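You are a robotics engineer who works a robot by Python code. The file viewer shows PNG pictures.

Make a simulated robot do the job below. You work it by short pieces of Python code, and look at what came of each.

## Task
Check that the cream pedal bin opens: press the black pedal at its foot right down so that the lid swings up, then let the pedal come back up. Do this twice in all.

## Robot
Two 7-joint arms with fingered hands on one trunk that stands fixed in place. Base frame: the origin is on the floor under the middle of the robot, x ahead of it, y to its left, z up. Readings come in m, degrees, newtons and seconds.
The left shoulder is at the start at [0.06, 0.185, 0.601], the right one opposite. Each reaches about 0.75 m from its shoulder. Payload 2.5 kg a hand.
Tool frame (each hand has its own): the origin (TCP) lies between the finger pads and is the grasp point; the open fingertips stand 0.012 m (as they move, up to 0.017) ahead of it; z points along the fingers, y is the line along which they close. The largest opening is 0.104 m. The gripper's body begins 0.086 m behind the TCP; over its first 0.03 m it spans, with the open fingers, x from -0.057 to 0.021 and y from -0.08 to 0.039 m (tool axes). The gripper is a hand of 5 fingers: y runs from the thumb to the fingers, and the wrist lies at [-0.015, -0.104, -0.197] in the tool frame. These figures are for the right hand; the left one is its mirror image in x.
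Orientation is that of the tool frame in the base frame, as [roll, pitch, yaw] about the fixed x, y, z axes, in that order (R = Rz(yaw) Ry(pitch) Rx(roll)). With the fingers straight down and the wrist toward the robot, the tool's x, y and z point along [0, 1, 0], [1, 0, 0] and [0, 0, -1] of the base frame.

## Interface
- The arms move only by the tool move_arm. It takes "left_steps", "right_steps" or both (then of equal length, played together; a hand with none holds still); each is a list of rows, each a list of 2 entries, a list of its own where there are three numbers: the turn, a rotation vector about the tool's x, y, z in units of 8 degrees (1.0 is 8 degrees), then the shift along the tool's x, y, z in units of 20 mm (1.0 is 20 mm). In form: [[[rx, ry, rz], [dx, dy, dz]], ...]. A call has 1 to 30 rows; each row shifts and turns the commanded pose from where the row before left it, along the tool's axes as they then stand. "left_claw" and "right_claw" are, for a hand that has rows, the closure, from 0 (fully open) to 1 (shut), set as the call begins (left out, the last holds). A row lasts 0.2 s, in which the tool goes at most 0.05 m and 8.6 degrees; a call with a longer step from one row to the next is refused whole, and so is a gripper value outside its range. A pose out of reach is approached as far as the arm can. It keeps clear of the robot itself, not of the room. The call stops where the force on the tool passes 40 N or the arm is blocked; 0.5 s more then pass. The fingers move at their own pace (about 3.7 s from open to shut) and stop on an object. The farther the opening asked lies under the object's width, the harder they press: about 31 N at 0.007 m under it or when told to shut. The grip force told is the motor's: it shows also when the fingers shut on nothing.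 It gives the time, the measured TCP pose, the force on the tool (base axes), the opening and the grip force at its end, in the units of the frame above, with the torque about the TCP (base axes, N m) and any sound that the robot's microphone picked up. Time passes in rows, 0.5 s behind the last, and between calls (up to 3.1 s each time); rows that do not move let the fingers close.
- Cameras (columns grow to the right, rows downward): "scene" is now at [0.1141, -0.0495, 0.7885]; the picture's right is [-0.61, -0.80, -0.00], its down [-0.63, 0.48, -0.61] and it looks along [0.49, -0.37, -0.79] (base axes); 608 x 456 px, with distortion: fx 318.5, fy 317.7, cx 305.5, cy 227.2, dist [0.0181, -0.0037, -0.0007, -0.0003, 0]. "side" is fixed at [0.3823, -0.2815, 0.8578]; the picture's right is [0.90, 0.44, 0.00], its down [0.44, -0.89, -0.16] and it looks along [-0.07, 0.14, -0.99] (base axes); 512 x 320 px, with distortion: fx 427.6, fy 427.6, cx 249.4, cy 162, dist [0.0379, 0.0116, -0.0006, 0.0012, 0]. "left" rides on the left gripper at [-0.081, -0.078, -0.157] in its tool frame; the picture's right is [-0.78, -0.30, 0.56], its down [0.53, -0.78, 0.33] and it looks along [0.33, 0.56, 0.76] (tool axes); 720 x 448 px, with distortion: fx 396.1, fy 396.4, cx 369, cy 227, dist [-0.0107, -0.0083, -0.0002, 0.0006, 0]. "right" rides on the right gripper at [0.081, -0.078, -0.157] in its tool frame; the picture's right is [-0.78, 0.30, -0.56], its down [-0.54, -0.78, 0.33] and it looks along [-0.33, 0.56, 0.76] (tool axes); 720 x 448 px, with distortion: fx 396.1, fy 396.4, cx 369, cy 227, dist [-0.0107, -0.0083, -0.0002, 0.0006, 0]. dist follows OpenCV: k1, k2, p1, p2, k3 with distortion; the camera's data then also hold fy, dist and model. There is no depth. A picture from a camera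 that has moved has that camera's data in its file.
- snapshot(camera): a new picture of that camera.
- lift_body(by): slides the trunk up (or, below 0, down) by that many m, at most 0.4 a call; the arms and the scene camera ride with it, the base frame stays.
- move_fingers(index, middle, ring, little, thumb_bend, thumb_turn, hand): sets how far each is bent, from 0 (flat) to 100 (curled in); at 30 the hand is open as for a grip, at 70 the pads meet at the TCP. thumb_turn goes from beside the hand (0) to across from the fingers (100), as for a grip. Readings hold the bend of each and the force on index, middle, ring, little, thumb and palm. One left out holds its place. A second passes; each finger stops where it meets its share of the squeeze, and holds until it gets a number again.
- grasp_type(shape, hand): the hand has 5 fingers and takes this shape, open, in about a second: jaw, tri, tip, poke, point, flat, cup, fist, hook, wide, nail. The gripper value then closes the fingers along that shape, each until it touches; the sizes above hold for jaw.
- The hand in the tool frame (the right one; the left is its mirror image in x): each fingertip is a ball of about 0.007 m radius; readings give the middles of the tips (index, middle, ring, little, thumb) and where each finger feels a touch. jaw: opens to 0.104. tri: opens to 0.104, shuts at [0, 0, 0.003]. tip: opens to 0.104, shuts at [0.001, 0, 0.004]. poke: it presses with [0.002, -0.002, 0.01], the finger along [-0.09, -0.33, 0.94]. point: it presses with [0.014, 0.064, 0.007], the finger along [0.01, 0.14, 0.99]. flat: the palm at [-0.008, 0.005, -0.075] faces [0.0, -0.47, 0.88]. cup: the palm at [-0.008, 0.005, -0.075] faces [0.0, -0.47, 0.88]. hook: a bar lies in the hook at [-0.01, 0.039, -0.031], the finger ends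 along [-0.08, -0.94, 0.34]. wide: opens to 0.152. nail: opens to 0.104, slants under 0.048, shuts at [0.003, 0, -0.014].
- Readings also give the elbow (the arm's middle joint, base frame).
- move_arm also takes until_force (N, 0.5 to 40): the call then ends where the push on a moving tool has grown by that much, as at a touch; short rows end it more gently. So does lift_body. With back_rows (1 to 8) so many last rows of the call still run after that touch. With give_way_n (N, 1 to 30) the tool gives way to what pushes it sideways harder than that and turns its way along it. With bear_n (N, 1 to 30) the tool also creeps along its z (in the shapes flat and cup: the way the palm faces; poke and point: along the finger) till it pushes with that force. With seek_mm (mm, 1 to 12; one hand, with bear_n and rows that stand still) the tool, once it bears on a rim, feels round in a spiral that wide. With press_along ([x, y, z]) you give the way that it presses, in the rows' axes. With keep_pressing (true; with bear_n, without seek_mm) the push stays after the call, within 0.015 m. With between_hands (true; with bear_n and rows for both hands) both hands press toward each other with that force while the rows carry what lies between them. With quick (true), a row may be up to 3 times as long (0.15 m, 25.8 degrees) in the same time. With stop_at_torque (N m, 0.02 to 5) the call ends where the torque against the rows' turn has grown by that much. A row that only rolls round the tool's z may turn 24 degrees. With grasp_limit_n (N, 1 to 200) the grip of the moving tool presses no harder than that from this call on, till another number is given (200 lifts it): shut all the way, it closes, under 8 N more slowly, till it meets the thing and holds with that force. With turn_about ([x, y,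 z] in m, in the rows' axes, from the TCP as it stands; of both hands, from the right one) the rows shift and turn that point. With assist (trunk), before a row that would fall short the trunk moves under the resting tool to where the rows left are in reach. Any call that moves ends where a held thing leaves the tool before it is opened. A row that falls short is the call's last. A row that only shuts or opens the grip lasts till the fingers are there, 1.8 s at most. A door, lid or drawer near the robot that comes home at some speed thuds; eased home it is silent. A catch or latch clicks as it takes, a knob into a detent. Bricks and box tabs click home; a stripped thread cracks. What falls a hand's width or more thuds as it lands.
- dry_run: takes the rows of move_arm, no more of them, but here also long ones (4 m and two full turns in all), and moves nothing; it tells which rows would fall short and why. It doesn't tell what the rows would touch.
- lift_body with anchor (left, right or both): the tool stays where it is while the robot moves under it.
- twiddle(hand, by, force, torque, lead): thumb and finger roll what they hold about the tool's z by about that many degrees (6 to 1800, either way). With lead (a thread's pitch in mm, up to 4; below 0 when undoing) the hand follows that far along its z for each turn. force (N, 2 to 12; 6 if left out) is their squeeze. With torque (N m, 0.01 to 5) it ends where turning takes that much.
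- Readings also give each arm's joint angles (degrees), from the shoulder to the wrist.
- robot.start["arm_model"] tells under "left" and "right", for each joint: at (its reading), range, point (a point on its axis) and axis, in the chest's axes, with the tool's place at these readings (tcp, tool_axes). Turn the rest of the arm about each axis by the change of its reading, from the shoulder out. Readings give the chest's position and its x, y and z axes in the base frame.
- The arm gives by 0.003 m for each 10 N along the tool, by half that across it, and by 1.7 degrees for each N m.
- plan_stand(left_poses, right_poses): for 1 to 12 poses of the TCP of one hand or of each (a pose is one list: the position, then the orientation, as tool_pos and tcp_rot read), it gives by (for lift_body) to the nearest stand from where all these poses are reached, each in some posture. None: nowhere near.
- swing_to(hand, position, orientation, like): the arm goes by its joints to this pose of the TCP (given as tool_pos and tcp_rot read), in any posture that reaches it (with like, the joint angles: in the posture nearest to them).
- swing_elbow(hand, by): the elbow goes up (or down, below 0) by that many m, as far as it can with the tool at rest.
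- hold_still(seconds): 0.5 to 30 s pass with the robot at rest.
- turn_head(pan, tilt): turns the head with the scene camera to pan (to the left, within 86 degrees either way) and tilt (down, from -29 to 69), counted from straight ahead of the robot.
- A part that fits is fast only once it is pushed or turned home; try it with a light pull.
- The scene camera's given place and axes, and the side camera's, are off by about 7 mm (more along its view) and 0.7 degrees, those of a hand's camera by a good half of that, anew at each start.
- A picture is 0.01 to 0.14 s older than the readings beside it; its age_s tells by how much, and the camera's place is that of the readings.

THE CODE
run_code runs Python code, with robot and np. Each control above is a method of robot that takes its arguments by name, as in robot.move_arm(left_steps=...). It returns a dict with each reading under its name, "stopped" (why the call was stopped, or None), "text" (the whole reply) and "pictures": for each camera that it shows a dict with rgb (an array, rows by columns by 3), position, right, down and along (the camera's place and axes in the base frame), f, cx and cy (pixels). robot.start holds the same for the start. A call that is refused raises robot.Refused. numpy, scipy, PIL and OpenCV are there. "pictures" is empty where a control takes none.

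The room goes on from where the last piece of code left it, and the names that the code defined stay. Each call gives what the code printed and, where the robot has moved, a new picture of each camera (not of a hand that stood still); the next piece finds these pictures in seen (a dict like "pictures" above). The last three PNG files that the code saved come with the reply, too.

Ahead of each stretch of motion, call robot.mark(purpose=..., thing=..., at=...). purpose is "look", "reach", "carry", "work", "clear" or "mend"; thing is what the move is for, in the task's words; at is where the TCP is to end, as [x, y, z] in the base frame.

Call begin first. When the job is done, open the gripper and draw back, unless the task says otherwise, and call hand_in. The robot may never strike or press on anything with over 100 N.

Request:
begin()

```text
The code runs in /workdir/runs/start0.
time: 0.0
left_tool_pos: [0.3229, -0.0128, 0.2418]
left_tcp_rot: [-179.8, -0.1, 90.0]
left_contact_force: [-0.4, -0.2, 0.9]
left_torque: [0.01, 0.02, -0.04]
left_width: 0.1035
left_finger_force: 0.0
left_shape: jaw
left_bend: [30.0, 30.0, 30.0, 30.0, 30.0, 97.0]
left_finger forces: [0.0, 0.1, 0.0, 0.0, 0.0, 0.0]
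left_fingertips: [[-0.0063, 0.0584, 0.003], [0.0108, 0.0591, 0.0043], [0.0282, 0.0591, -0.0002], [0.0433, 0.0578, -0.0188], [0.0002, -0.0587, 0.0013]]
left_joint angles: [5.7, 6.8, -55.2, 121.7, -21.9, -97.1, 49.6]
left_elbow: [0.0995, 0.2017, 0.3326]
right_tool_pos: [0.2079, -0.3198, 0.2389]
right_tcp_rot: [-180.0, -0.1, 90.0]
right_contact_force: [-0.8, -0.2, 0.4]
right_torque: [-0.01, 0.01, -0.01]
right_width: 0.1035
right_finger_force: 0.1
right_shape: jaw
right_bend: [30.0, 30.0, 30.0, 30.0, 30.0, 97.0]
right_finger forces: [0.0, 0.0, 0.1, 0.0, 0.0, 0.1]
right_fingertips: [[0.0058, 0.058, 0.0021], [-0.0116, 0.0593, 0.0045], [-0.028, 0.0582, 0.0002], [-0.0429, 0.057, -0.0195], [-0.0003, -0.0593, 0.0021]]
right_joint angles: [-66.3, 28.4, 35.3, 138.0, 43.3, -43.6, 1.1]
right_elbow: [-0.1456, -0.323, 0.4916]
trunk travel left (down, up): [-0.156, 0.694]
chest position: [0.0004, -0.0008, 0.6014]
chest axes: [[1.0, 0.0, -0.0008], [0.0, 1.0, 0.0015], [0.0008, -0.0015, 1.0]]
head pan, tilt: [-37.3, 52.2]
at 0 s; pictures: scene, right, left, side
```

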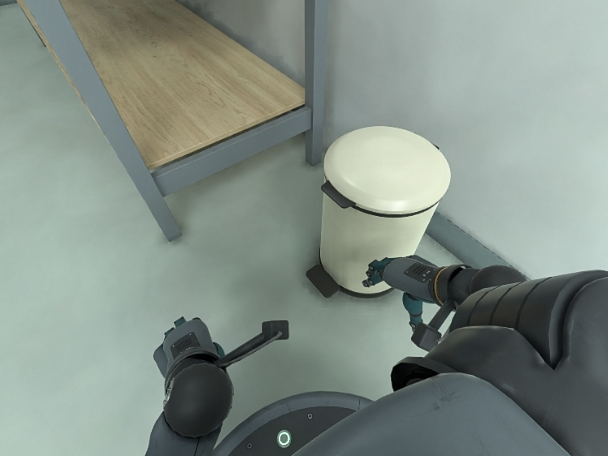

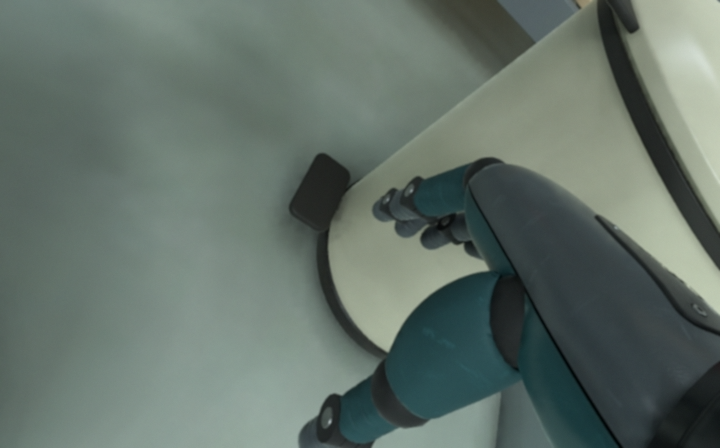

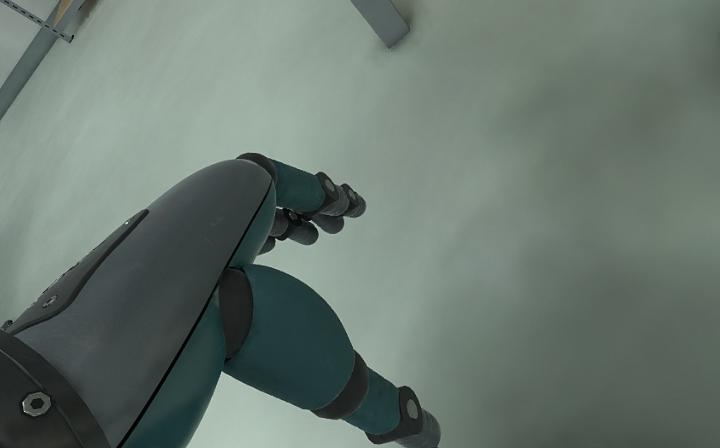

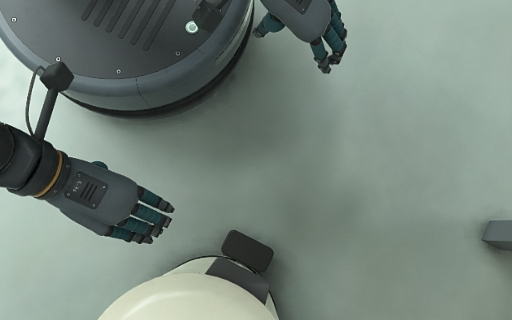

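```python
from PIL import Image
import cv2
S=robot.start
print(S.keys())
P=S['pictures']
for k,p in P.items():
    print(k,{a:(b if a!='rgb' else b.shape) for a,b in p.items()})
def crop(p,box,s,name):
    im=Image.fromarray(p['rgb']).crop(box)
    im=im.resize((im.width*s,im.height*s),Image.BICUBIC)
    a=np.asarray(im).astype(float)/255
    a=(a**0.65*255).astype(np.uint8)
    Image.fromarray(a).save(name)
crop(P['scene'],(290,240,370,320),10,'a.png')
crop(P['right'],(270,140,370,250),8,'b.png')
crop(P['side'],(200,215,300,305),9,'c.png')
print(S['arm_model'])
```

```text
dict_keys(['stopped', 'text', 'time', 'left_tool_pos', 'left_tcp_rot', 'left_contact_force', 'left_torque', 'left_width', 'left_finger_force', 'left_shape', 'left_bend', 'left_finger forces', 'left_fingertips', 'left_joint angles', 'left_elbow', 'right_tool_pos', 'right_tcp_rot', 'right_contact_force', 'right_torque', 'right_width', 'right_finger_force', 'right_shape', 'right_bend', 'right_finger forces', 'right_fingertips', 'right_joint angles', 'right_elbow', 'trunk travel left (down, up)', 'chest position', 'chest axes', 'head pan, tilt', 'pictures', 'arm_model'])
scene {'position': array([ 0.1141, -0.0495,  0.7885]), 'right': array([-6.056e-01, -7.958e-01, -7.000e-04]), 'down': array([-0.6295,  0.4796, -0.6113]), 'along': array([ 0.4868, -0.3698, -0.7914]), 'f': 318.5, 'cx': 305.5, 'cy': 227.2, 'fy': 317.7, 'dist': array([ 0.0181, -0.0037, -0.0007, -0.0003,  0.    ]), 'model': 'radial', 'age_s': 0.028, 'rgb': (456, 608, 3)}
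right {'position': array([ 0.1299, -0.239 ,  0.3935]), 'right': array([ 0.2963, -0.7766,  0.5559]), 'down': array([-0.777 , -0.5344, -0.3325]), 'along': array([ 0.5554, -0.3334, -0.7618]), 'f': 396.1, 'cx': 369.0, 'cy': 227.0, 'fy': 396.4, 'dist': array([-0.0107, -0.0083, -0.0002,  0.0006,  0.    ]), 'model': 'radial', 'age_s': 0.033, 'rgb': (448, 720, 3)}
left {'position': array([ 0.2445, -0.0969,  0.3985]), 'right': array([-0.2954, -0.7759, -0.5573]), 'down': array([-0.7776,  0.5342, -0.3315]), 'along': array([ 0.5549,  0.3355, -0.7612]), 'f': 396.1, 'cx': 369.0, 'cy': 227.0, 'fy': 396.4, 'dist': array([-0.0107, -0.0083, -0.0002,  0.0006,  0.    ]), 'model': 'radial', 'age_s': 0.043, 'rgb': (448, 720, 3)}
side {'position': array([ 0.3823, -0.2815,  0.8578]), 'right': array([0.8977, 0.4407, 0.    ]), 'down': array([ 0.4351, -0.8863, -0.1584]), 'along': array([-0.0698,  0.1422, -0.9874]), 'f': 427.6, 'cx': 249.4, 'cy': 162.0, 'fy': 427.6, 'dist': array([ 0.0379,  0.0116, -0.0006,  0.0012,  0.    ]), 'model': 'radial', 'age_s': 0.095, 'rgb': (320, 512, 3)}
{'left': {'at': [5.66, 6.81, -55.23, 121.74, -21.85, -97.09, 49.64], 'range': [[-66.0, 170.0], [-23.0, 147.0], [-147.0, 147.0], [2.0, 144.0], [-164.0, 164.0], [-115.0, 115.0], [-172.0, 172.0]], 'point': [[0.0595, 0.1257, -0.0002], [0.0595, 0.1859, -0.0003], [0.0675, 0.1954, -0.0803], [0.0977, 0.2012, -0.2679], [0.1413, 0.133, -0.2454], [0.2174, 0.002, -0.161], [0.2505, 0.0019, -0.2049]], 'axis': [[0.0, -1.0, 0.0015], [0.995, 0.0001, 0.0995], [-0.0988, -0.1171, 0.9882], [-0.8107, -0.5664, -0.1482], [-0.4388, 0.7553, -0.4867], [-0.6081, -0.6484, -0.458], [-0.6023, 0.0011, 0.7983]], 'slides': [False, False, False, False, False, False, False], 'tcp': [0.322, -0.0133, -0.3581], 'tool_axes': [[-0.0002, 1.0, -0.0014], [1.0, 0.0002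, 0.0006], [0.0006, -0.0014, -1.0]]}, 'right': {'at': [-66.28, 28.43, 35.29, 137.97, 43.28, -43.59, 1.12], 'range': [[-66.0, 170.0], [-23.0, 147.0], [-147.0, 147.0], [2.0, 144.0], [-164.0, 164.0], [-115.0, 115.0], [-172.0, 172.0]], 'point': [[0.0595, -0.1239, 0.0002], [0.0595, -0.1841, 0.0003], [-0.0057, -0.2227, -0.0284], [-0.1462, -0.323, -0.1079], [-0.0678, -0.3359, -0.1354], [0.1033, -0.3336, -0.1636], [0.1364, -0.3336, -0.2075]], 'axis': [[0.0, -1.0, 0.0015], [-0.4029, 0.0013, 0.9152], [-0.8048, -0.4766, -0.3537], [0.1229, -0.7168, 0.6863], [0.9866, 0.0132, -0.1628], [0.0157, -0.9998, 0.0138], [0.6024, -0.0015, -0.7982]], 'slides': [False, False, False, False, False, False, False], 'tcp': [0.2079, -0.3189, -0.3608], 'tool_axes': [[-0.0001, 1.0, -0.002], [1.0, 0.0001, 0.0007], [0.0007, -0.002, -1.0]]}}
at 0 s; pictures: a.png, b.png, c.png
```

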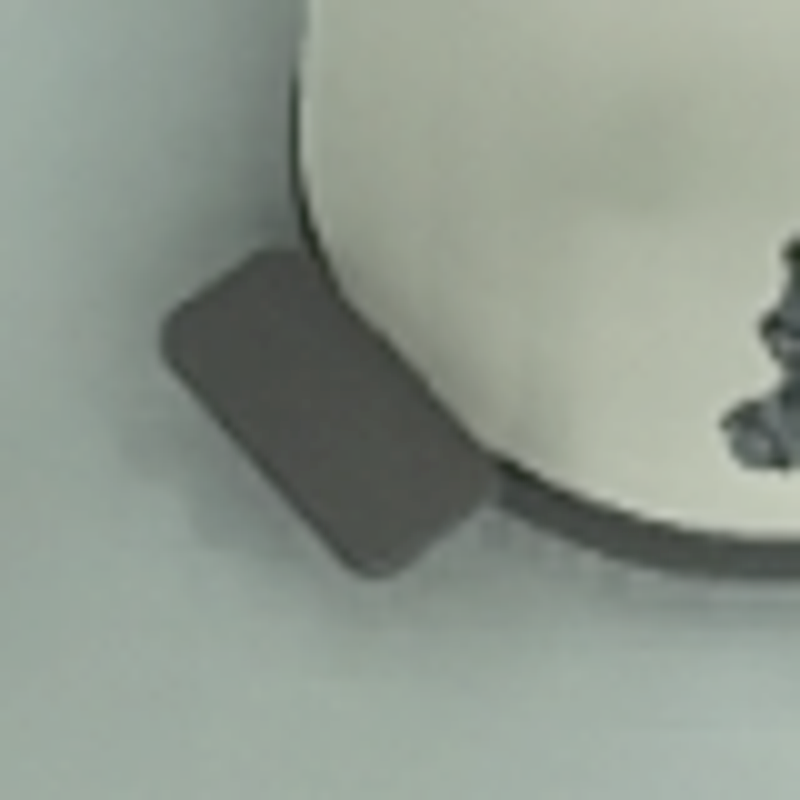

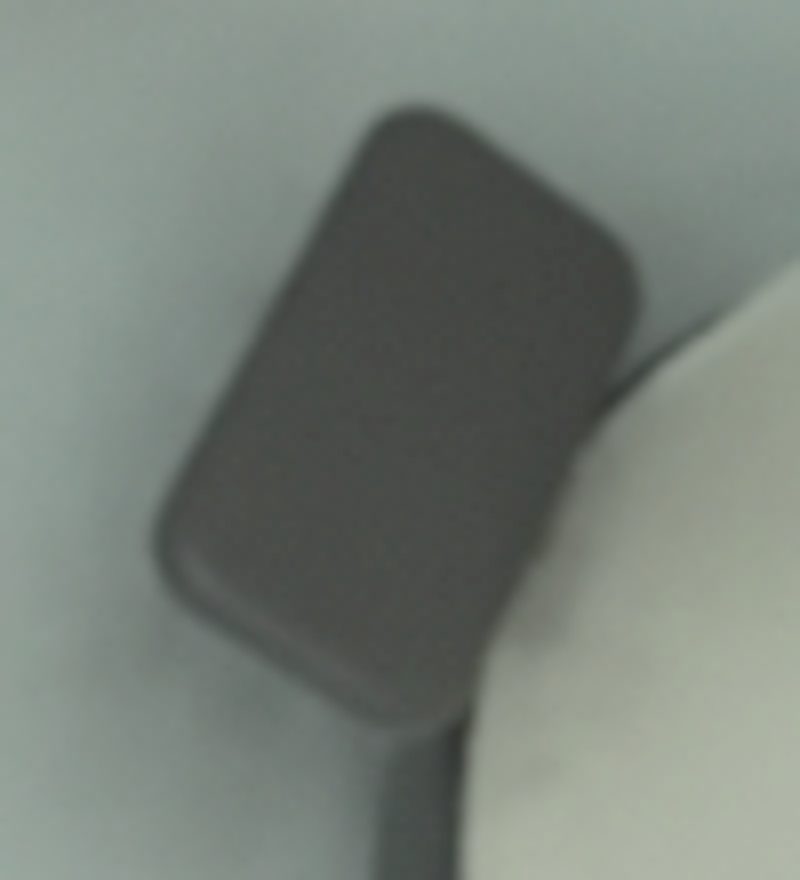

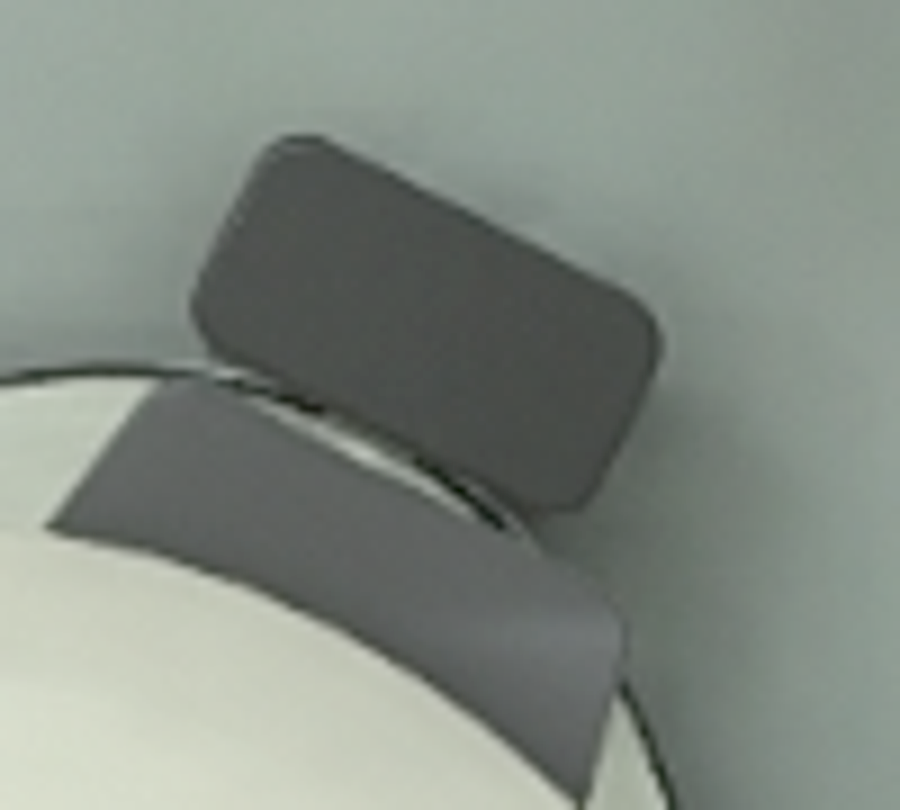

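```python
from scipy.spatial.transform import Rotation as Rot
def ray(p,uv):
    K=np.array([[p['f'],0,p['cx']],[0,p['fy'],p['cy']],[0,0,1]])
    n=cv2.undistortPoints(np.array([[uv]],float),K,np.array(p['dist']))[0,0]
    d=n[0]*p['right']+n[1]*p['down']+p['along']
    return np.array(p['position']),d/np.linalg.norm(d)
def tri(obs):
    A=np.zeros((3,3));b=np.zeros(3);R=[]
    for p,uv in obs:
        o,d=ray(p,uv);M=np.eye(3)-np.outer(d,d);A+=M;b+=M@o;R.append((o,M))
    x=np.linalg.solve(A,b)
    return x,[round(float(np.linalg.norm(M@(x-o))),4) for o,M in R]
def proj(p,X):
    X=np.atleast_2d(X)-p['position']
    c=np.stack([X@p['right'],X@p['down'],X@p['along']],1)
    K=np.array([[p['f'],0,p['cx']],[0,p['fy'],p['cy']],[0,0,1]])
    return cv2.projectPoints(c,np.zeros(3),np.zeros(3),K,np.array(p['dist']))[0][:,0]
def onz(p,uv,z):
    o,d=ray(p,uv);return o+d*(z-o[2])/d[2]
sc=lambda u,v:(290+u/10-.5,240+v/10-.5)
ri=lambda u,v:(270+u/8-.5,140+v/8-.5)
si=lambda u,v:(200+u/9-.5,215+v/9-.5)
C={}
for n,a,b,c in [('A',(372,592),(145,555),(288,118)),('B',(145,335),(405,80),(680,315)),('C',(285,228),(662,250),(570,535)),('D',(512,480),(440,735),(175,335))]:
    x,e=tri([(P['scene'],sc(*a)),(P['right'],ri(*b)),(P['side'],si(*c))]);C[n]=x
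    print(n,x.round(4),e)
    print('  ',onz(P['scene'],sc(*a),.035).round(3),onz(P['right'],ri(*b),.035).round(3),onz(P['side'],si(*c),.035).round(3))
print(np.mean(list(C.values()),0))
crop(P['scene'],(290,110,470,310),5,'a.png')
crop(P['side'],(80,200,320,320),5,'c.png')
```

```text
A [ 0.3503 -0.2968  0.0474] [0.0073, 0.0068, 0.0056]
   [ 0.361 -0.305  0.035] [ 0.351 -0.301  0.035] [ 0.349 -0.291  0.035]
B [ 0.4424 -0.2968  0.0459] [0.0081, 0.0067, 0.0057]
   [ 0.456 -0.304  0.035] [ 0.444 -0.301  0.035] [ 0.441 -0.292  0.035]
C [ 0.4417 -0.3439  0.051 ] [0.0096, 0.0066, 0.0044]
   [ 0.459 -0.355  0.035] [ 0.447 -0.348  0.035] [ 0.44  -0.342  0.035]
D [ 0.3503 -0.3439  0.0503] [0.0083, 0.0064, 0.0035]
   [ 0.364 -0.354  0.035] [ 0.352 -0.348  0.035] [ 0.348 -0.342  0.035]
[ 0.39616857 -0.32035192  0.04865839]
at 0 s; pictures: a.png, c.png
```

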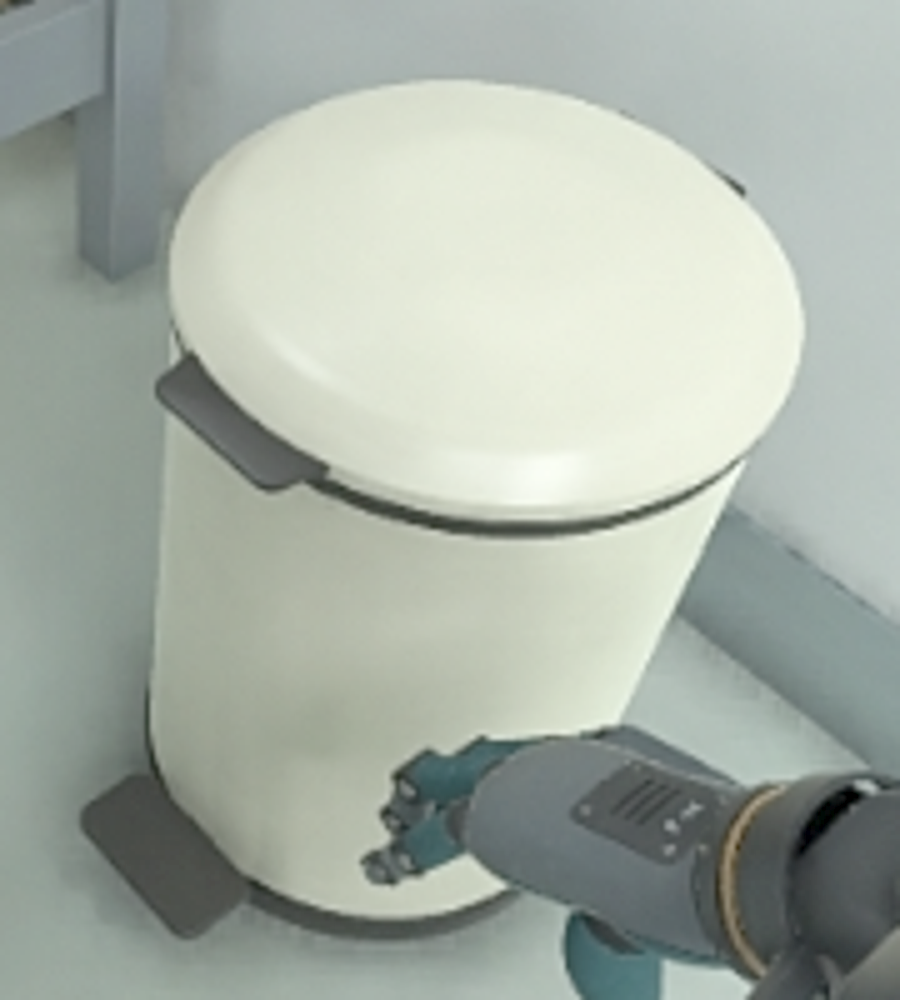

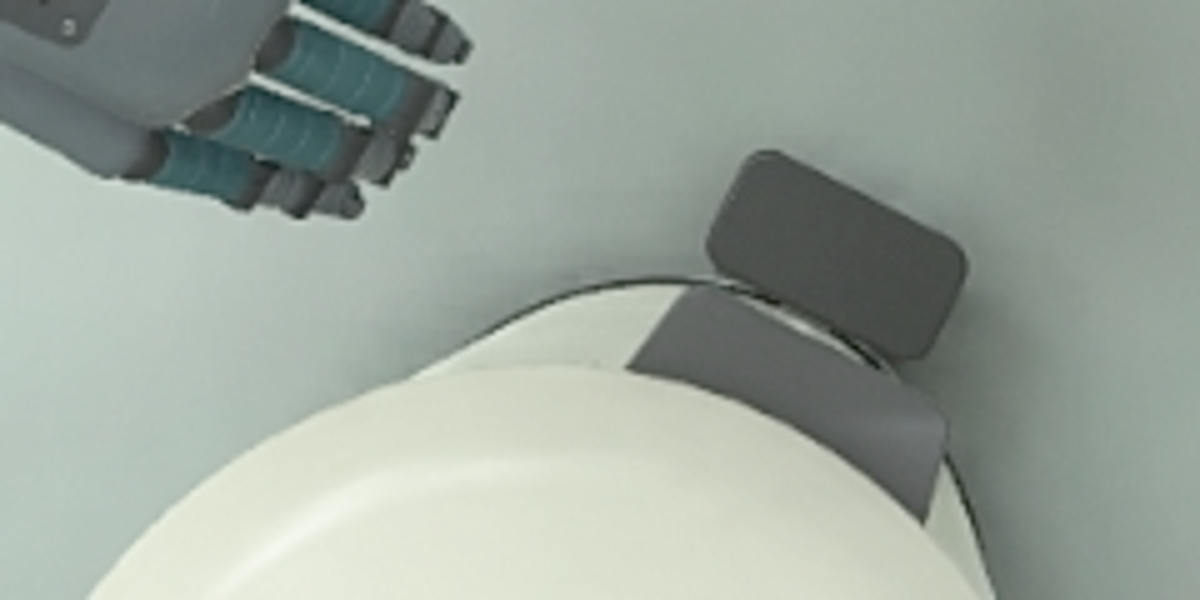

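```python
s5=lambda u,v:(290+u/5-.5,110+v/5-.5)
d5=lambda u,v:(80+u/5-.5,200+v/5-.5)
print('tab',tri([(P['scene'],s5(152,390)),(P['side'],d5(952,410))]),tri([(P['scene'],s5(268,495)),(P['side'],d5(693,280))]))
from scipy.optimize import least_squares
def fit(pts):
    pts=np.array(pts)[:,:2]
    r=least_squares(lambda q:np.linalg.norm(pts-q[:2],axis=1)-q[2],[.4,-.46,.11]);return r.x.round(4),np.abs(r.fun).max().round(4)
print('base right',fit([onz(P['right'],uv,0.03) for uv in [(361,178),(346,192),(329,232),(329,262),(338,295),(358,326),(385,352)]]))
for z in (.35,.37,.39):
    print(z,fit([onz(P['scene'],s5(*uv),z) for uv in [(170,265),(240,145),(450,80),(650,125),(770,220),(803,330),(740,455),(540,520),(400,500)]]))
f=np.array([-0.09,-0.33,0.94]);f/=np.linalg.norm(f)
tip=np.array([0.002,-0.002,0.01])
R0=Rot.from_euler('xyz',S['right_tcp_rot'],degrees=True);p0=np.array(S['right_tool_pos'])
Rd=Rot.from_euler('xyz',[180,0,90],degrees=True)
g=np.array([[x,y,z] for x in np.linspace(-.058,.023,9) for y in np.linspace(-.055,.041,9) for z in np.linspace(-.129,-.012,6)])
cen=np.array([.396,-.462]);rad=.117
press=np.array([.392,-.313,.02])
for yaw in (-20,-35,-50,-65,-90):
  for pit in (0,10,19):
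    for lean in (0,10,20):
        R=Rot.from_euler('x',-lean,degrees=True)*Rot.from_euler('z',yaw,degrees=True)*Rot.from_euler('y',-pit,degrees=True)*Rd
        t=press-R.apply(tip);G=R.apply(g)+t
        print(yaw,pit,lean,'clr',(np.linalg.norm(G[:,:2]-cen,axis=1).min()-rad).round(3),'minz',G[:,2].min().round(3),'finger',R.apply(f).round(2),'wrist',(t+R.apply([-.015,-.104,-.197])).round(3),'cam',(t+R.apply([.081,-.078,-.157])).round(3))
```

```text
tab (array([ 0.42688663, -0.32066245,  0.37249647]), [0.0003, 0.0003]) (array([ 0.36328623, -0.32097064,  0.37197804]), [0.0003, 0.0003])
base right (array([ 0.3921, -0.4731,  0.1232]), np.float64(0.0012))
0.35 (array([ 0.414 , -0.4851,  0.13  ]), np.float64(0.0042))
0.37 (array([ 0.4003, -0.4652,  0.1241]), np.float64(0.004))
0.39 (array([ 0.3866, -0.4453,  0.1182]), np.float64(0.0038))
-20 0 0 clr -0.037 minz 0.042 finger [-0.34  0.03 -0.94] wrist [ 0.29  -0.294  0.227] cam [ 0.348 -0.213  0.187]
-20 0 10 clr -0.033 minz 0.035 finger [-0.34 -0.14 -0.93] wrist [ 0.29  -0.258  0.221] cam [ 0.348 -0.185  0.167]
-20 0 20 clr -0.026 minz 0.028 finger [-0.34 -0.29 -0.89] wrist [ 0.29  -0.224  0.208] cam [ 0.348 -0.162  0.143]
-20 10 0 clr -0.037 minz 0.032 finger [-0.18 -0.03 -0.98] wrist [ 0.258 -0.282  0.206] cam [ 0.321 -0.203  0.171]
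-20 10 10 clr -0.031 minz 0.026 finger [-0.18 -0.2  -0.96] wrist [ 0.258 -0.25   0.198] cam [ 0.321 -0.179  0.15 ]
-20 10 20 clr -0.023 minz 0.018 finger [-0.18 -0.36 -0.91] wrist [ 0.258 -0.221  0.184] cam [ 0.321 -0.158  0.125]
-20 19 0 clr -0.036 minz 0.024 finger [-0.04 -0.08 -1.  ] wrist [ 0.232 -0.273  0.183] cam [ 0.3   -0.196  0.153]
-20 19 10 clr -0.028 minz 0.017 finger [-0.04 -0.25 -0.97] wrist [ 0.232 -0.245  0.173] cam [ 0.3   -0.174  0.131]
-20 19 20 clr -0.02 minz 0.01 finger [-0.04 -0.42 -0.91] wrist [ 0.232 -0.22   0.159] cam [ 0.3   -0.157  0.105]
-35 0 0 clr -0.042 minz 0.042 finger [-0.32  0.12 -0.94] wrist [ 0.299 -0.268  0.227] cam [ 0.375 -0.205  0.187]
-35 0 10 clr -0.037 minz 0.033 finger [-0.32 -0.05 -0.95] wrist [ 0.299 -0.233  0.216] cam [ 0.375 -0.177  0.166]
-35 0 20 clr -0.03 minz 0.024 finger [-0.32 -0.21 -0.92] wrist [ 0.299 -0.2    0.199] cam [ 0.375 -0.154  0.14 ]
-35 10 0 clr -0.039 minz 0.032 finger [-0.18  0.02 -0.98] wrist [ 0.271 -0.249  0.206] cam [ 0.352 -0.189  0.171]
-35 10 10 clr -0.033 minz 0.024 finger [-0.18 -0.15 -0.97] wrist [ 0.271 -0.217  0.192] cam [ 0.352 -0.164  0.147]
-35 10 20 clr -0.025 minz 0.015 finger [-0.18 -0.32 -0.93] wrist [ 0.271 -0.189  0.173] cam [ 0.352 -0.144  0.12 ]
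-35 19 0 clr -0.036 minz 0.024 finger [-0.06 -0.07 -1.  ] wrist [ 0.248 -0.233  0.183] cam [ 0.334 -0.176  0.153]
-35 19 10 clr -0.029 minz 0.015 finger [-0.06 -0.24 -0.97] wrist [ 0.248 -0.206  0.166] cam [ 0.334 -0.155  0.127]
-35 19 20 clr -0.02 minz 0.006 finger [-0.06 -0.41 -0.91] wrist [ 0.248 -0.182  0.145] cam [ 0.334 -0.139  0.098]
-50 0 0 clr -0.036 minz 0.042 finger [-0.28  0.19 -0.94] wrist [ 0.313 -0.246  0.227] cam [ 0.404 -0.204  0.187]
-50 0 10 clr -0.032 minz 0.032 finger [-0.28  0.03 -0.96] wrist [ 0.313 -0.211  0.212] cam [ 0.404 -0.177  0.166]
-50 0 20 clr -0.025 minz 0.022 finger [-0.28 -0.14 -0.95] wrist [ 0.313 -0.179  0.192] cam [ 0.404 -0.153  0.14 ]
-50 10 0 clr -0.032 minz 0.032 finger [-0.17  0.07 -0.98] wrist [ 0.291 -0.219  0.206] cam [ 0.386 -0.183  0.171]
-50 10 10 clr -0.026 minz 0.022 finger [-0.17 -0.11 -0.98] wrist [ 0.291 -0.189  0.187] cam [ 0.386 -0.158  0.146]
-50 10 20 clr -0.019 minz 0.012 finger [-0.17 -0.27 -0.95] wrist [ 0.291 -0.161  0.163] cam [ 0.386 -0.139  0.118]
-50 19 0 clr -0.028 minz 0.024 finger [-0.07 -0.05 -1.  ] wrist [ 0.274 -0.198  0.183] cam [ 0.371 -0.166  0.153]
-50 19 10 clr -0.021 minz 0.014 finger [-0.07 -0.23 -0.97] wrist [ 0.274 -0.172  0.16 ] cam [ 0.371 -0.145  0.126]
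-50 19 20 clr -0.013 minz 0.004 finger [-0.07 -0.39 -0.92] wrist [ 0.274 -0.15   0.134] cam [ 0.371 -0.129  0.095]
-65 0 0 clr -0.023 minz 0.042 finger [-0.22  0.26 -0.94] wrist [ 0.333 -0.228  0.227] cam [ 0.431 -0.211  0.187]
-65 0 10 clr -0.019 minz 0.032 finger [-0.22  0.09 -0.97] wrist [ 0.333 -0.193  0.209] cam [ 0.431 -0.183  0.167]
-65 0 20 clr -0.013 minz 0.021 finger [-0.22 -0.08 -0.97] wrist [ 0.333 -0.162  0.185] cam [ 0.431 -0.16   0.142]
-65 10 0 clr -0.019 minz 0.032 finger [-0.15  0.11 -0.98] wrist [ 0.319 -0.197  0.206] cam [ 0.42  -0.185  0.171]
-65 10 10 clr -0.013 minz 0.022 finger [-0.15 -0.06 -0.99] wrist [ 0.319 -0.166  0.183] cam [ 0.42  -0.161  0.147]
-65 10 20 clr -0.006 minz 0.011 finger [-0.15 -0.23 -0.96] wrist [ 0.319 -0.14   0.155] cam [ 0.42  -0.141  0.119]
-65 19 0 clr -0.014 minz 0.024 finger [-0.08 -0.03 -1.  ] wrist [ 0.307 -0.172  0.183] cam [ 0.41  -0.165  0.153]
-65 19 10 clr -0.007 minz 0.013 finger [-0.08 -0.21 -0.98] wrist [ 0.307 -0.146  0.156] cam [ 0.41  -0.144  0.125]
-65 19 20 clr 0.0 minz 0.003 finger [-0.08 -0.37 -0.92] wrist [ 0.307 -0.125  0.124] cam [ 0.41  -0.129  0.095]
-90 0 0 clr -0.011 minz 0.042 finger [-0.09  0.33 -0.94] wrist [ 0.375 -0.211  0.227] cam [ 0.471 -0.237  0.187]
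-90 0 10 clr -0.006 minz 0.032 finger [-0.09  0.16 -0.98] wrist [ 0.375 -0.177  0.206] cam [ 0.471 -0.209  0.171]
-90 0 20 clr -0.001 minz 0.023 finger [-0.09 -0.01 -1.  ] wrist [ 0.375 -0.146  0.18 ] cam [ 0.471 -0.184  0.151]
-90 10 0 clr -0.006 minz 0.032 finger [-0.09  0.16 -0.98] wrist [ 0.375 -0.177  0.206] cam [ 0.471 -0.209  0.171]
-90 10 10 clr -0.001 minz 0.023 finger [-0.09 -0.01 -1.  ] wrist [ 0.375 -0.146  0.18 ] cam [ 0.471 -0.184  0.151]
-90 10 20 clr 0.006 minz 0.013 finger [-0.09 -0.18 -0.98] wrist [ 0.375 -0.121  0.148] cam [ 0.471 -0.164  0.127]
-90 19 0 clr -0.001 minz 0.024 finger [-0.09  0.01 -1.  ] wrist [ 0.375 -0.149  0.183] cam [ 0.471 -0.187  0.153]
-90 19 10 clr 0.005 minz 0.014 finger [-0.09 -0.17 -0.98] wrist [ 0.375 -0.123  0.152] cam [ 0.471 -0.166  0.129]
-90 19 20 clr 0.012 minz 0.004 finger [-0.09 -0.34 -0.94] wrist [ 0.375 -0.103  0.117] cam [ 0.471 -0.149  0.102]
at 0 s; pictures: none, as the robot has not moved
```

```python
cen=np.array([.396,-.467]);rad=.123
def seg(a,b,r,n=6): return [(*(np.array(a)+(np.array(b)-np.array(a))*t),r) for t in np.linspace(0,1,n)]
H=[]
for m,pp in [((.012,.03,-.068),(.008,.026,-.03)),((-.008,.03,-.066),(-.01,.012,-.022)),((-.028,.03,-.068),(-.028,.012,-.024)),((-.047,.027,-.073),(-.046,.012,-.033))]:
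    H+=seg(m,pp,.011)+seg(m,(m[0],-.03,-.13),.012)
H+=seg((-.015,-.03,-.11),(-.015,-.104,-.197),.045)+[(.081,-.078,-.157,.03)]
H=np.array(H)
def clr(t,R):
    G=R.apply(H[:,:3])+t
    return (np.linalg.norm(G[:,:2]-cen,axis=1)-rad-H[:,3]).min(),(G[:,2]-H[:,3]).min()
def ori(yaw,pit,lean): return Rot.from_euler('x',-lean,degrees=True)*Rot.from_euler('z',yaw,degrees=True)*Rot.from_euler('y',-pit,degrees=True)*Rd
def rows_from(p,R,poses):
    out=[]
    for q,Q in poses:
        out.append([list(map(float,(R.inv()*Q).as_rotvec(degrees=True)/8)),list(map(float,R.inv().apply(q-p)/.02))]);p,R=q,Q
    return out
def ease(t): return t*t*(3-2*t)
def approach(R1,hov,n=16):
    p1=hov-R1.apply(tip)
    c1=p0+np.array([.05,.05,-.03]);c2=p1+np.array([-.01,.025,.07])
    dv=(R1*R0.inv()).as_rotvec();poses=[]
    for i in range(1,n+1):
        s=ease(i/n)
        q=(1-s)**3*p0+3*s*(1-s)**2*c1+3*s*s*(1-s)*c2+s**3*p1
        poses.append((q,Rot.from_rotvec(dv*s)*R0))
    return poses
hov=np.array([.394,-.312,.072])
for o in [(-45,10,15),(-55,10,12),(-65,10,12),(-75,10,12)]:
    R1=ori(*o);poses=approach(R1,hov)
    print(o,'finger',R1.apply(f).round(2),'press clr',np.round(clr(np.array([.394,-.312,.015])-R1.apply(tip),R1),3),'path',np.round([clr(*q)[0] for q in poses],3))
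    print(robot.dry_run(right_steps=rows_from(p0,R0,poses+[(poses[-1][0]-[0,0,.03],R1),(poses[-1][0]-[0,0,.065],R1)]))['text'])
```

```text
(-45, 10, 15) finger [-0.18 -0.21 -0.96] press clr [-0.001  0.04 ] path [ 0.055  0.054  0.053  0.051  0.046  0.04   0.034  0.027  0.02   0.015
  0.011  0.007  0.003  0.001 -0.    -0.001]
every row is in reach
right fingertips at the last pose, as now bent (base frame): [[0.438, -0.344, 0.034], [0.427, -0.357, 0.037], [0.414, -0.367, 0.043], [0.4, -0.369, 0.063], [0.352, -0.274, -0.005]]
(-55, 10, 12) finger [-0.17 -0.13 -0.98] press clr [0.003 0.04 ] path [0.055 0.054 0.053 0.051 0.047 0.041 0.034 0.027 0.021 0.015 0.011 0.008
 0.006 0.004 0.004 0.003]
every row is in reach
right fingertips at the last pose, as now bent (base frame): [[0.431, -0.353, 0.034], [0.417, -0.363, 0.035], [0.403, -0.371, 0.041], [0.388, -0.372, 0.06], [0.36, -0.268, -0.004]]
(-65, 10, 12) finger [-0.15 -0.1  -0.98] press clr [0.01 0.04] path [0.055 0.055 0.054 0.052 0.048 0.043 0.037 0.03  0.025 0.02  0.016 0.014
 0.012 0.011 0.011 0.01 ]
every row is in reach
right fingertips at the last pose, as now bent (base frame): [[0.422, -0.358, 0.035], [0.407, -0.366, 0.036], [0.392, -0.372, 0.041], [0.376, -0.369, 0.06], [0.368, -0.262, -0.005]]
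(-75, 10, 12) finger [-0.13 -0.07 -0.99] press clr [0.013 0.04 ] path [0.055 0.055 0.054 0.053 0.05  0.045 0.04  0.034 0.029 0.025 0.022 0.019
 0.017 0.016 0.013 0.013]
every row is in reach
right fingertips at the last pose, as now bent (base frame): [[0.413, -0.362, 0.036], [0.397, -0.368, 0.036], [0.38, -0.37, 0.041], [0.364, -0.365, 0.058], [0.377, -0.259, -0.006]]
at 0 s; pictures: scene, side
```

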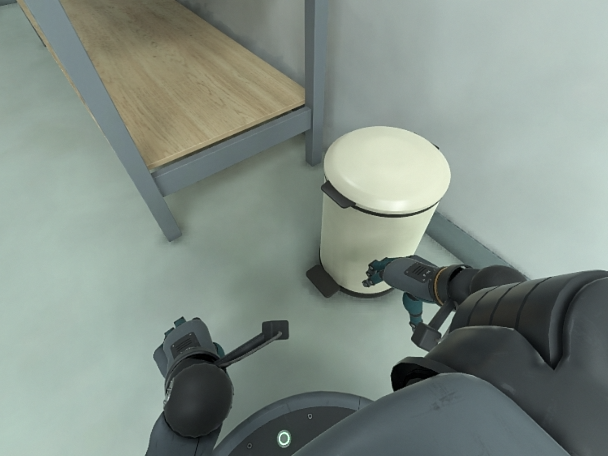

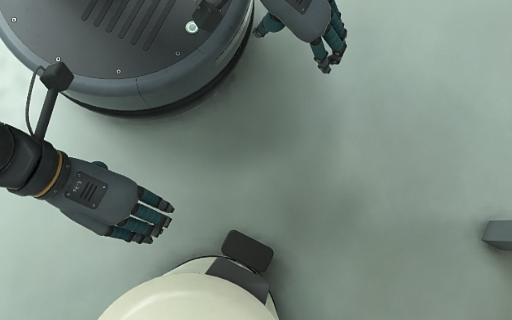

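```python
R1=ori(-72,12,13);hov=np.array([.394,-.309,.072])
poses=approach(R1,hov,16)
print(R1.apply(f),np.round([clr(*q)[0] for q in poses],3))
rows=rows_from(p0,R0,poses)
print(max(np.linalg.norm(r[0])*8 for r in rows),max(np.linalg.norm(r[1])*.02 for r in rows))
d=robot.dry_run(right_steps=rows_from(p0,R0,poses+[(poses[-1][0]-[0,0,.03],R1),(poses[-1][0]-[0,0,.07],R1)]))['text'];print(d)
assert d.startswith('every row')
robot.mark(purpose='reach',thing='black pedal of the cream pedal bin',at=[float(v) for v in poses[-1][0]])
r=robot.grasp_type(shape='poke',hand='right');print(r['text'])
r=robot.move_arm(right_steps=rows);print(r['text'])
```

```text
[-0.12491146 -0.13131221 -0.98344   ] [0.055 0.055 0.055 0.053 0.05  0.046 0.041 0.036 0.032 0.029 0.026 0.025
 0.023 0.021 0.019 0.019]
7.012664920753401 0.026267739688392973
right hand would fall short: row 18 (row 18: the arm is stretched; short by 0.003 m and 0.0 degrees; the last pose is in reach with the trunk moved by -0.05 m; with assist the robot looks for a place from which the rows are in reach)
right fingertips at the last pose, as now bent (base frame): [[0.416, -0.356, 0.033], [0.4, -0.363, 0.034], [0.384, -0.366, 0.039], [0.368, -0.361, 0.056], [0.375, -0.257, -0.014]]
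Traceback (most recent call last):
  File "code5", line 8, in <module>
    assert d.startswith('every row')
           ~~~~~~~~~~~~^^^^^^^^^^^^^
AssertionError
at 0 s; pictures: scene, side
```

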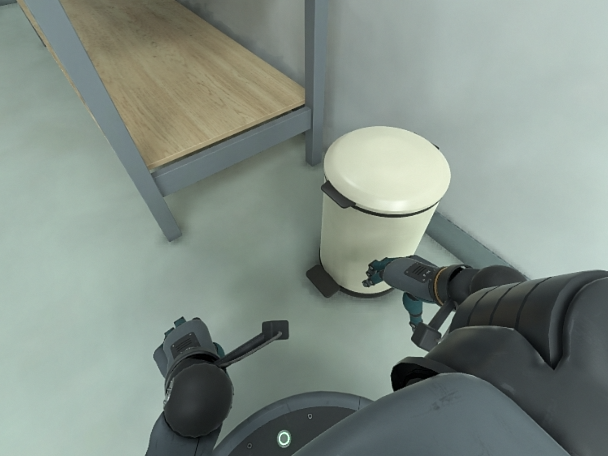

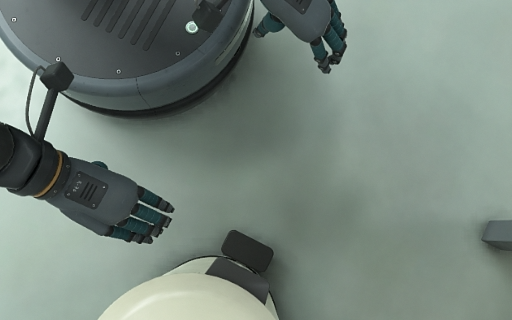

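```python
print('ring',tri([(P['scene'],(284,438)),(P['side'],(192,27))]))
print('screw',tri([(P['scene'],(310,416)),(P['side'],(178,53))]))
for z in (0.03,.1,.15,.2,.25):
    print(z,[np.linalg.norm(onz(P['side'],uv,z)[:2]).round(3) for uv in [(254,5),(243,45),(200,92),(130,112)]],[np.linalg.norm(onz(P['scene'],uv,z)[:2]).round(3) for uv in [(230,435),(270,402),(320,391),(365,398)]])
crop(P['side'],(160,0,360,110),5,'c.png')
```

```text
ring (array([ 0.16702988, -0.04738087,  0.24506106]), [0.0029, 0.0029])
screw (array([ 0.16625805, -0.09318515,  0.24335395]), [0.0032, 0.0032])
0.03 [np.float64(0.232), np.float64(0.211), np.float64(0.189), np.float64(0.188)] [np.float64(0.257), np.float64(0.262), np.float64(0.261), np.float64(0.266)]
0.1 [np.float64(0.228), np.float64(0.221), np.float64(0.212), np.float64(0.207)] [np.float64(0.243), np.float64(0.249), np.float64(0.248), np.float64(0.251)]
0.15 [np.float64(0.229), np.float64(0.231), np.float64(0.229), np.float64(0.222)] [np.float64(0.233), np.float64(0.24), np.float64(0.239), np.float64(0.24)]
0.2 [np.float64(0.233), np.float64(0.242), np.float64(0.246), np.float64(0.237)] [np.float64(0.224), np.float64(0.231), np.float64(0.23), np.float64(0.23)]
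0.25 [np.float64(0.24), np.float64(0.255), np.float64(0.263), np.float64(0.254)] [np.float64(0.214), np.float64(0.222), np.float64(0.221), np.float64(0.219)]
at 0 s; pictures: c.png
```

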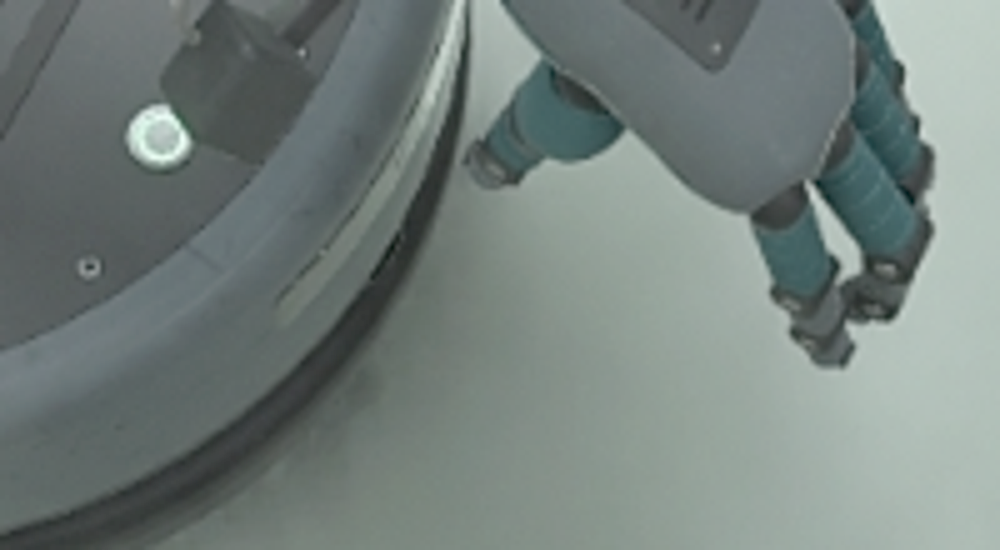

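```python
sh=np.array([.06,-.185,.601])
for o in [(-68,10,10),(-70,8,10),(-72,5,12),(-70,4,14),(-75,5,12),(-65,4,16)]:
  for px in (.385,):
    R1=ori(*o);hov=np.array([px,-.310,.072]);poses=approach(R1,hov)
    t=np.array([px,-.31,.012])-R1.apply(tip)
    print(o,px,'finger',R1.apply(f).round(2),'clr',np.round(clr(t,R1),3),'wrist dist',np.linalg.norm(t+R1.apply([-.015,-.104,-.197])-sh).round(3))
    print('   ',robot.dry_run(right_steps=rows_from(p0,R0,poses+[(poses[-1][0]-[0,0,.03],R1),(poses[-1][0]-[0,0,.07],R1),(poses[-1][0]-[0,0,.08],R1)]))['text'].split('\n')[0])
```

```text
(-68, 10, 10) 0.385 finger [-0.14 -0.06 -0.99] clr [0.012 0.037] wrist dist 0.499
    every row is in reach
(-70, 8, 10) 0.385 finger [-0.15 -0.02 -0.99] clr [0.01  0.036] wrist dist 0.498
    every row is in reach
(-72, 5, 12) 0.385 finger [-0.16  0.   -0.99] clr [0.01  0.036] wrist dist 0.5
    every row is in reach
(-70, 4, 14) 0.385 finger [-0.17 -0.02 -0.98] clr [0.01  0.037] wrist dist 0.5
    every row is in reach
(-75, 5, 12) 0.385 finger [-0.15  0.01 -0.99] clr [0.01  0.036] wrist dist 0.503
    every row is in reach
(-65, 4, 16) 0.385 finger [-0.19 -0.07 -0.98] clr [0.011 0.037] wrist dist 0.499
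    every row is in reach
at 0 s; pictures: scene, side
```

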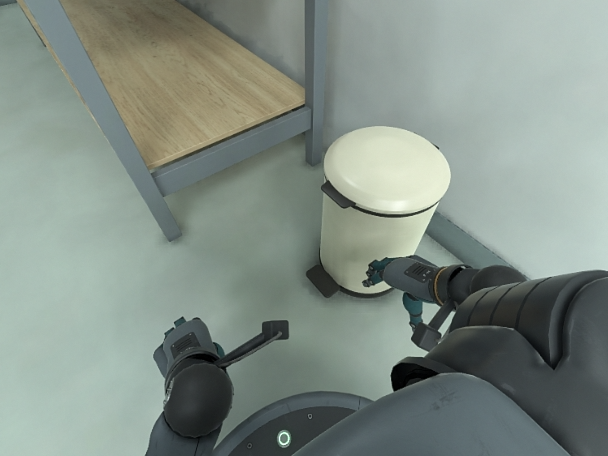

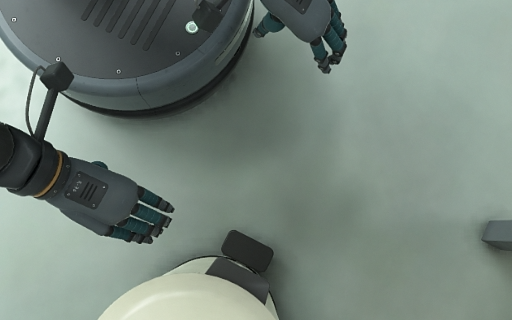

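```python
R1=ori(-70,10,11);hov=np.array([.387,-.310,.070])
poses=approach(R1,hov,16)
rows=rows_from(p0,R0,poses)
print(np.round([clr(*q)[0] for q in poses],3))
robot.mark(purpose='reach',thing='black pedal of the cream pedal bin',at=[float(v) for v in poses[-1][0]])
r=robot.grasp_type(shape='poke',hand='right');print(r['text'])
r=robot.move_arm(right_steps=rows);print(r['text'])
```

```text
[0.055 0.055 0.054 0.052 0.049 0.045 0.04  0.034 0.029 0.025 0.022 0.02
 0.017 0.016 0.015 0.014]
time: 1.6
left_tool_pos: [0.3229, -0.0128, 0.2418]
left_tcp_rot: [-179.8, -0.1, 90.0]
left_contact_force: [-0.3, 0.1, 0.2]
left_torque: [-0.01, 0.0, 0.02]
left_width: 0.1035
left_finger_force: 0.0
left_shape: jaw
left_bend: [30.0, 30.0, 30.0, 30.0, 30.0, 97.0]
left_finger forces: [0.0, 0.0, 0.1, 0.0, 0.0, 0.0]
left_fingertips: [[-0.0063, 0.0584, 0.003], [0.0108, 0.0591, 0.0043], [0.0282, 0.0591, -0.0002], [0.0433, 0.0578, -0.0188], [0.0002, -0.0587, 0.0013]]
left_joint angles: [5.7, 6.8, -55.2, 121.7, -21.9, -97.1, 49.6]
left_elbow: [0.0995, 0.2017, 0.3326]
right_tool_pos: [0.2079, -0.3198, 0.239]
right_tcp_rot: [-180.0, 0.0, 90.0]
right_contact_force: [-0.3, -0.2, -0.7]
right_torque: [-0.01, -0.01, -0.02]
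right_width: 0.0001
right_finger_force: 0.0
right_shape: poke
right_bend: [67.0, 92.0, 93.0, 93.0, 100.0, 94.0]
right_finger forces: [0.0, 0.0, 0.0, 0.0, 0.1, 0.0]
right_fingertips: [[0.0019, 0.0063, 0.005], [-0.009, -0.0027, -0.0465], [-0.0251, -0.0064, -0.052], [-0.0382, -0.0089, -0.0577], [0.0114, 0.0002, -0.0381]]
right_joint angles: [-66.3, 28.4, 35.3, 138.0, 43.3, -43.6, 1.1]
right_elbow: [-0.1456, -0.323, 0.4916]
trunk travel left (down, up): [-0.156, 0.694]
chest position: [0.0004, -0.0008, 0.6014]
chest axes: [[1.0, 0.0, -0.0008], [0.0, 1.0, 0.0015], [0.0008, -0.0015, 1.0]]
head pan, tilt: [-37.3, 52.2]
time: 5.2
left_tool_pos: [0.3232, -0.0129, 0.2417]
left_tcp_rot: [-179.8, -0.1, 90.0]
left_contact_force: [-0.1, 0.2, -0.7]
left_torque: [-0.06, -0.01, -0.02]
left_width: 0.1035
left_finger_force: 0.1
left_shape: jaw
left_bend: [30.0, 30.0, 30.0, 30.0, 30.0, 97.0]
left_finger forces: [0.0, 0.0, 0.1, 0.1, 0.1, 0.0]
left_fingertips: [[-0.0063, 0.0584, 0.003], [0.0108, 0.0591, 0.0043], [0.0282, 0.0591, -0.0002], [0.0433, 0.0578, -0.0188], [0.0002, -0.0587, 0.0013]]
left_joint angles: [5.7, 6.7, -55.3, 121.7, -22.0, -97.2, 49.6]
left_elbow: [0.0988, 0.2003, 0.3339]
right_tool_pos: [0.3849, -0.3088, 0.0795]
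right_tcp_rot: [159.6, 3.5, 19.7]
right_contact_force: [0.4, 0.1, -0.1]
right_torque: [0.01, -0.02, 0.02]
right_width: 0.0001
right_finger_force: 0.0
right_shape: poke
right_bend: [71.0, 93.0, 95.0, 96.0, 100.0, 100.0]
right_finger forces: [0.1, 0.0, 0.0, 0.0, 0.1, 0.0]
right_fingertips: [[0.0035, -0.0002, 0.0023], [-0.0087, -0.0034, -0.047], [-0.025, -0.0068, -0.055], [-0.0372, -0.0086, -0.0622], [0.0054, -0.0029, -0.0413]]
right_joint angles: [2.7, 2.8, -11.7, 68.7, -57.1, -74.1, 98.8]
right_elbow: [0.0943, -0.1926, 0.3303]
right joints allow a turn about the tool's z of: [70.0, -220.0]
trunk travel left (down, up): [-0.156, 0.694]
chest position: [0.0018, 0.0002, 0.6014]
chest axes: [[1.0, 0.0, -0.0021], [0.0, 1.0, 0.0007], [0.0021, -0.0007, 1.0]]
head pan, tilt: [-37.3, 52.2]
at 5 s; pictures: scene, right, side
```

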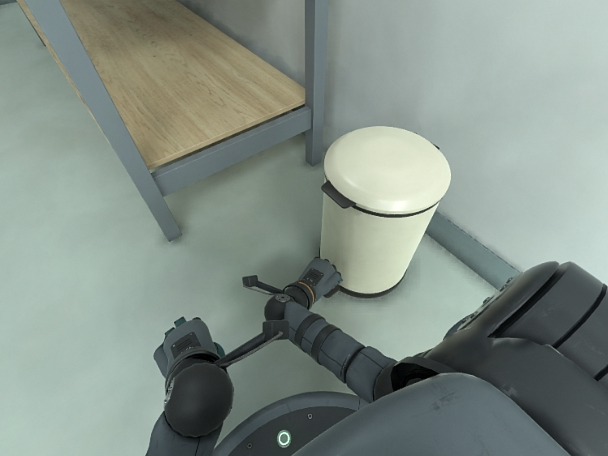

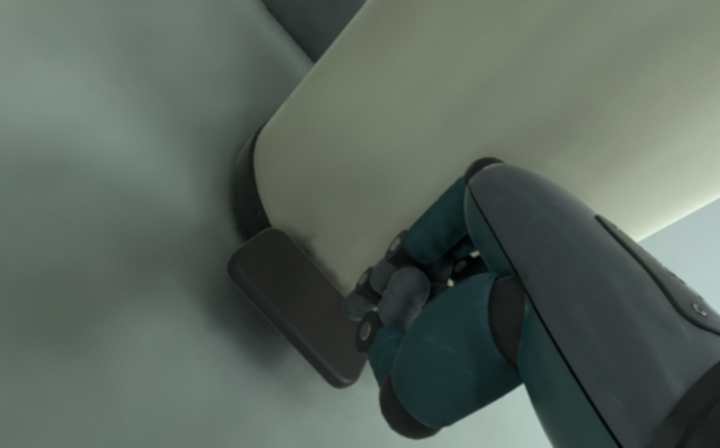

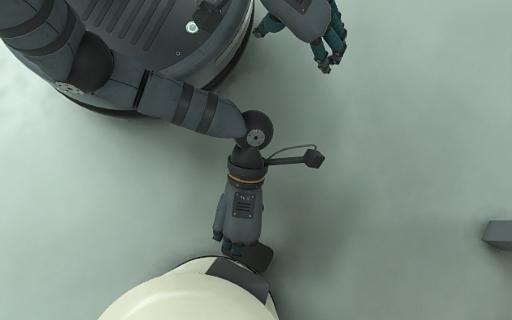

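```python
P2=dict(seen)
crop(P2['right'],(210,210,410,400),5,'b.png')
crop(P2['side'],(200,200,300,300),9,'c.png')
print({n:proj(P2['right'],x).round(1) for n,x in C.items()})
pc=np.array(r['right_tool_pos']);Rc=Rot.from_euler('xyz',r['right_tcp_rot'],degrees=True)
ft=pc+Rc.apply(r['right_fingertips'][0]);print(ft,proj(P2['right'],ft),proj(P2['side'],ft))
```

```text
{'A': array([[364.6, 392.7]]), 'B': array([[236. , 259.1]]), 'C': array([[291. , 218.6]]), 'D': array([[394.1, 332.7]])}
[ 0.38826816 -0.30824647  0.07706502] [[360.99465613 298.22571123]] [[245.82934913 245.73503303]]
at 5 s; pictures: b.png, c.png
```

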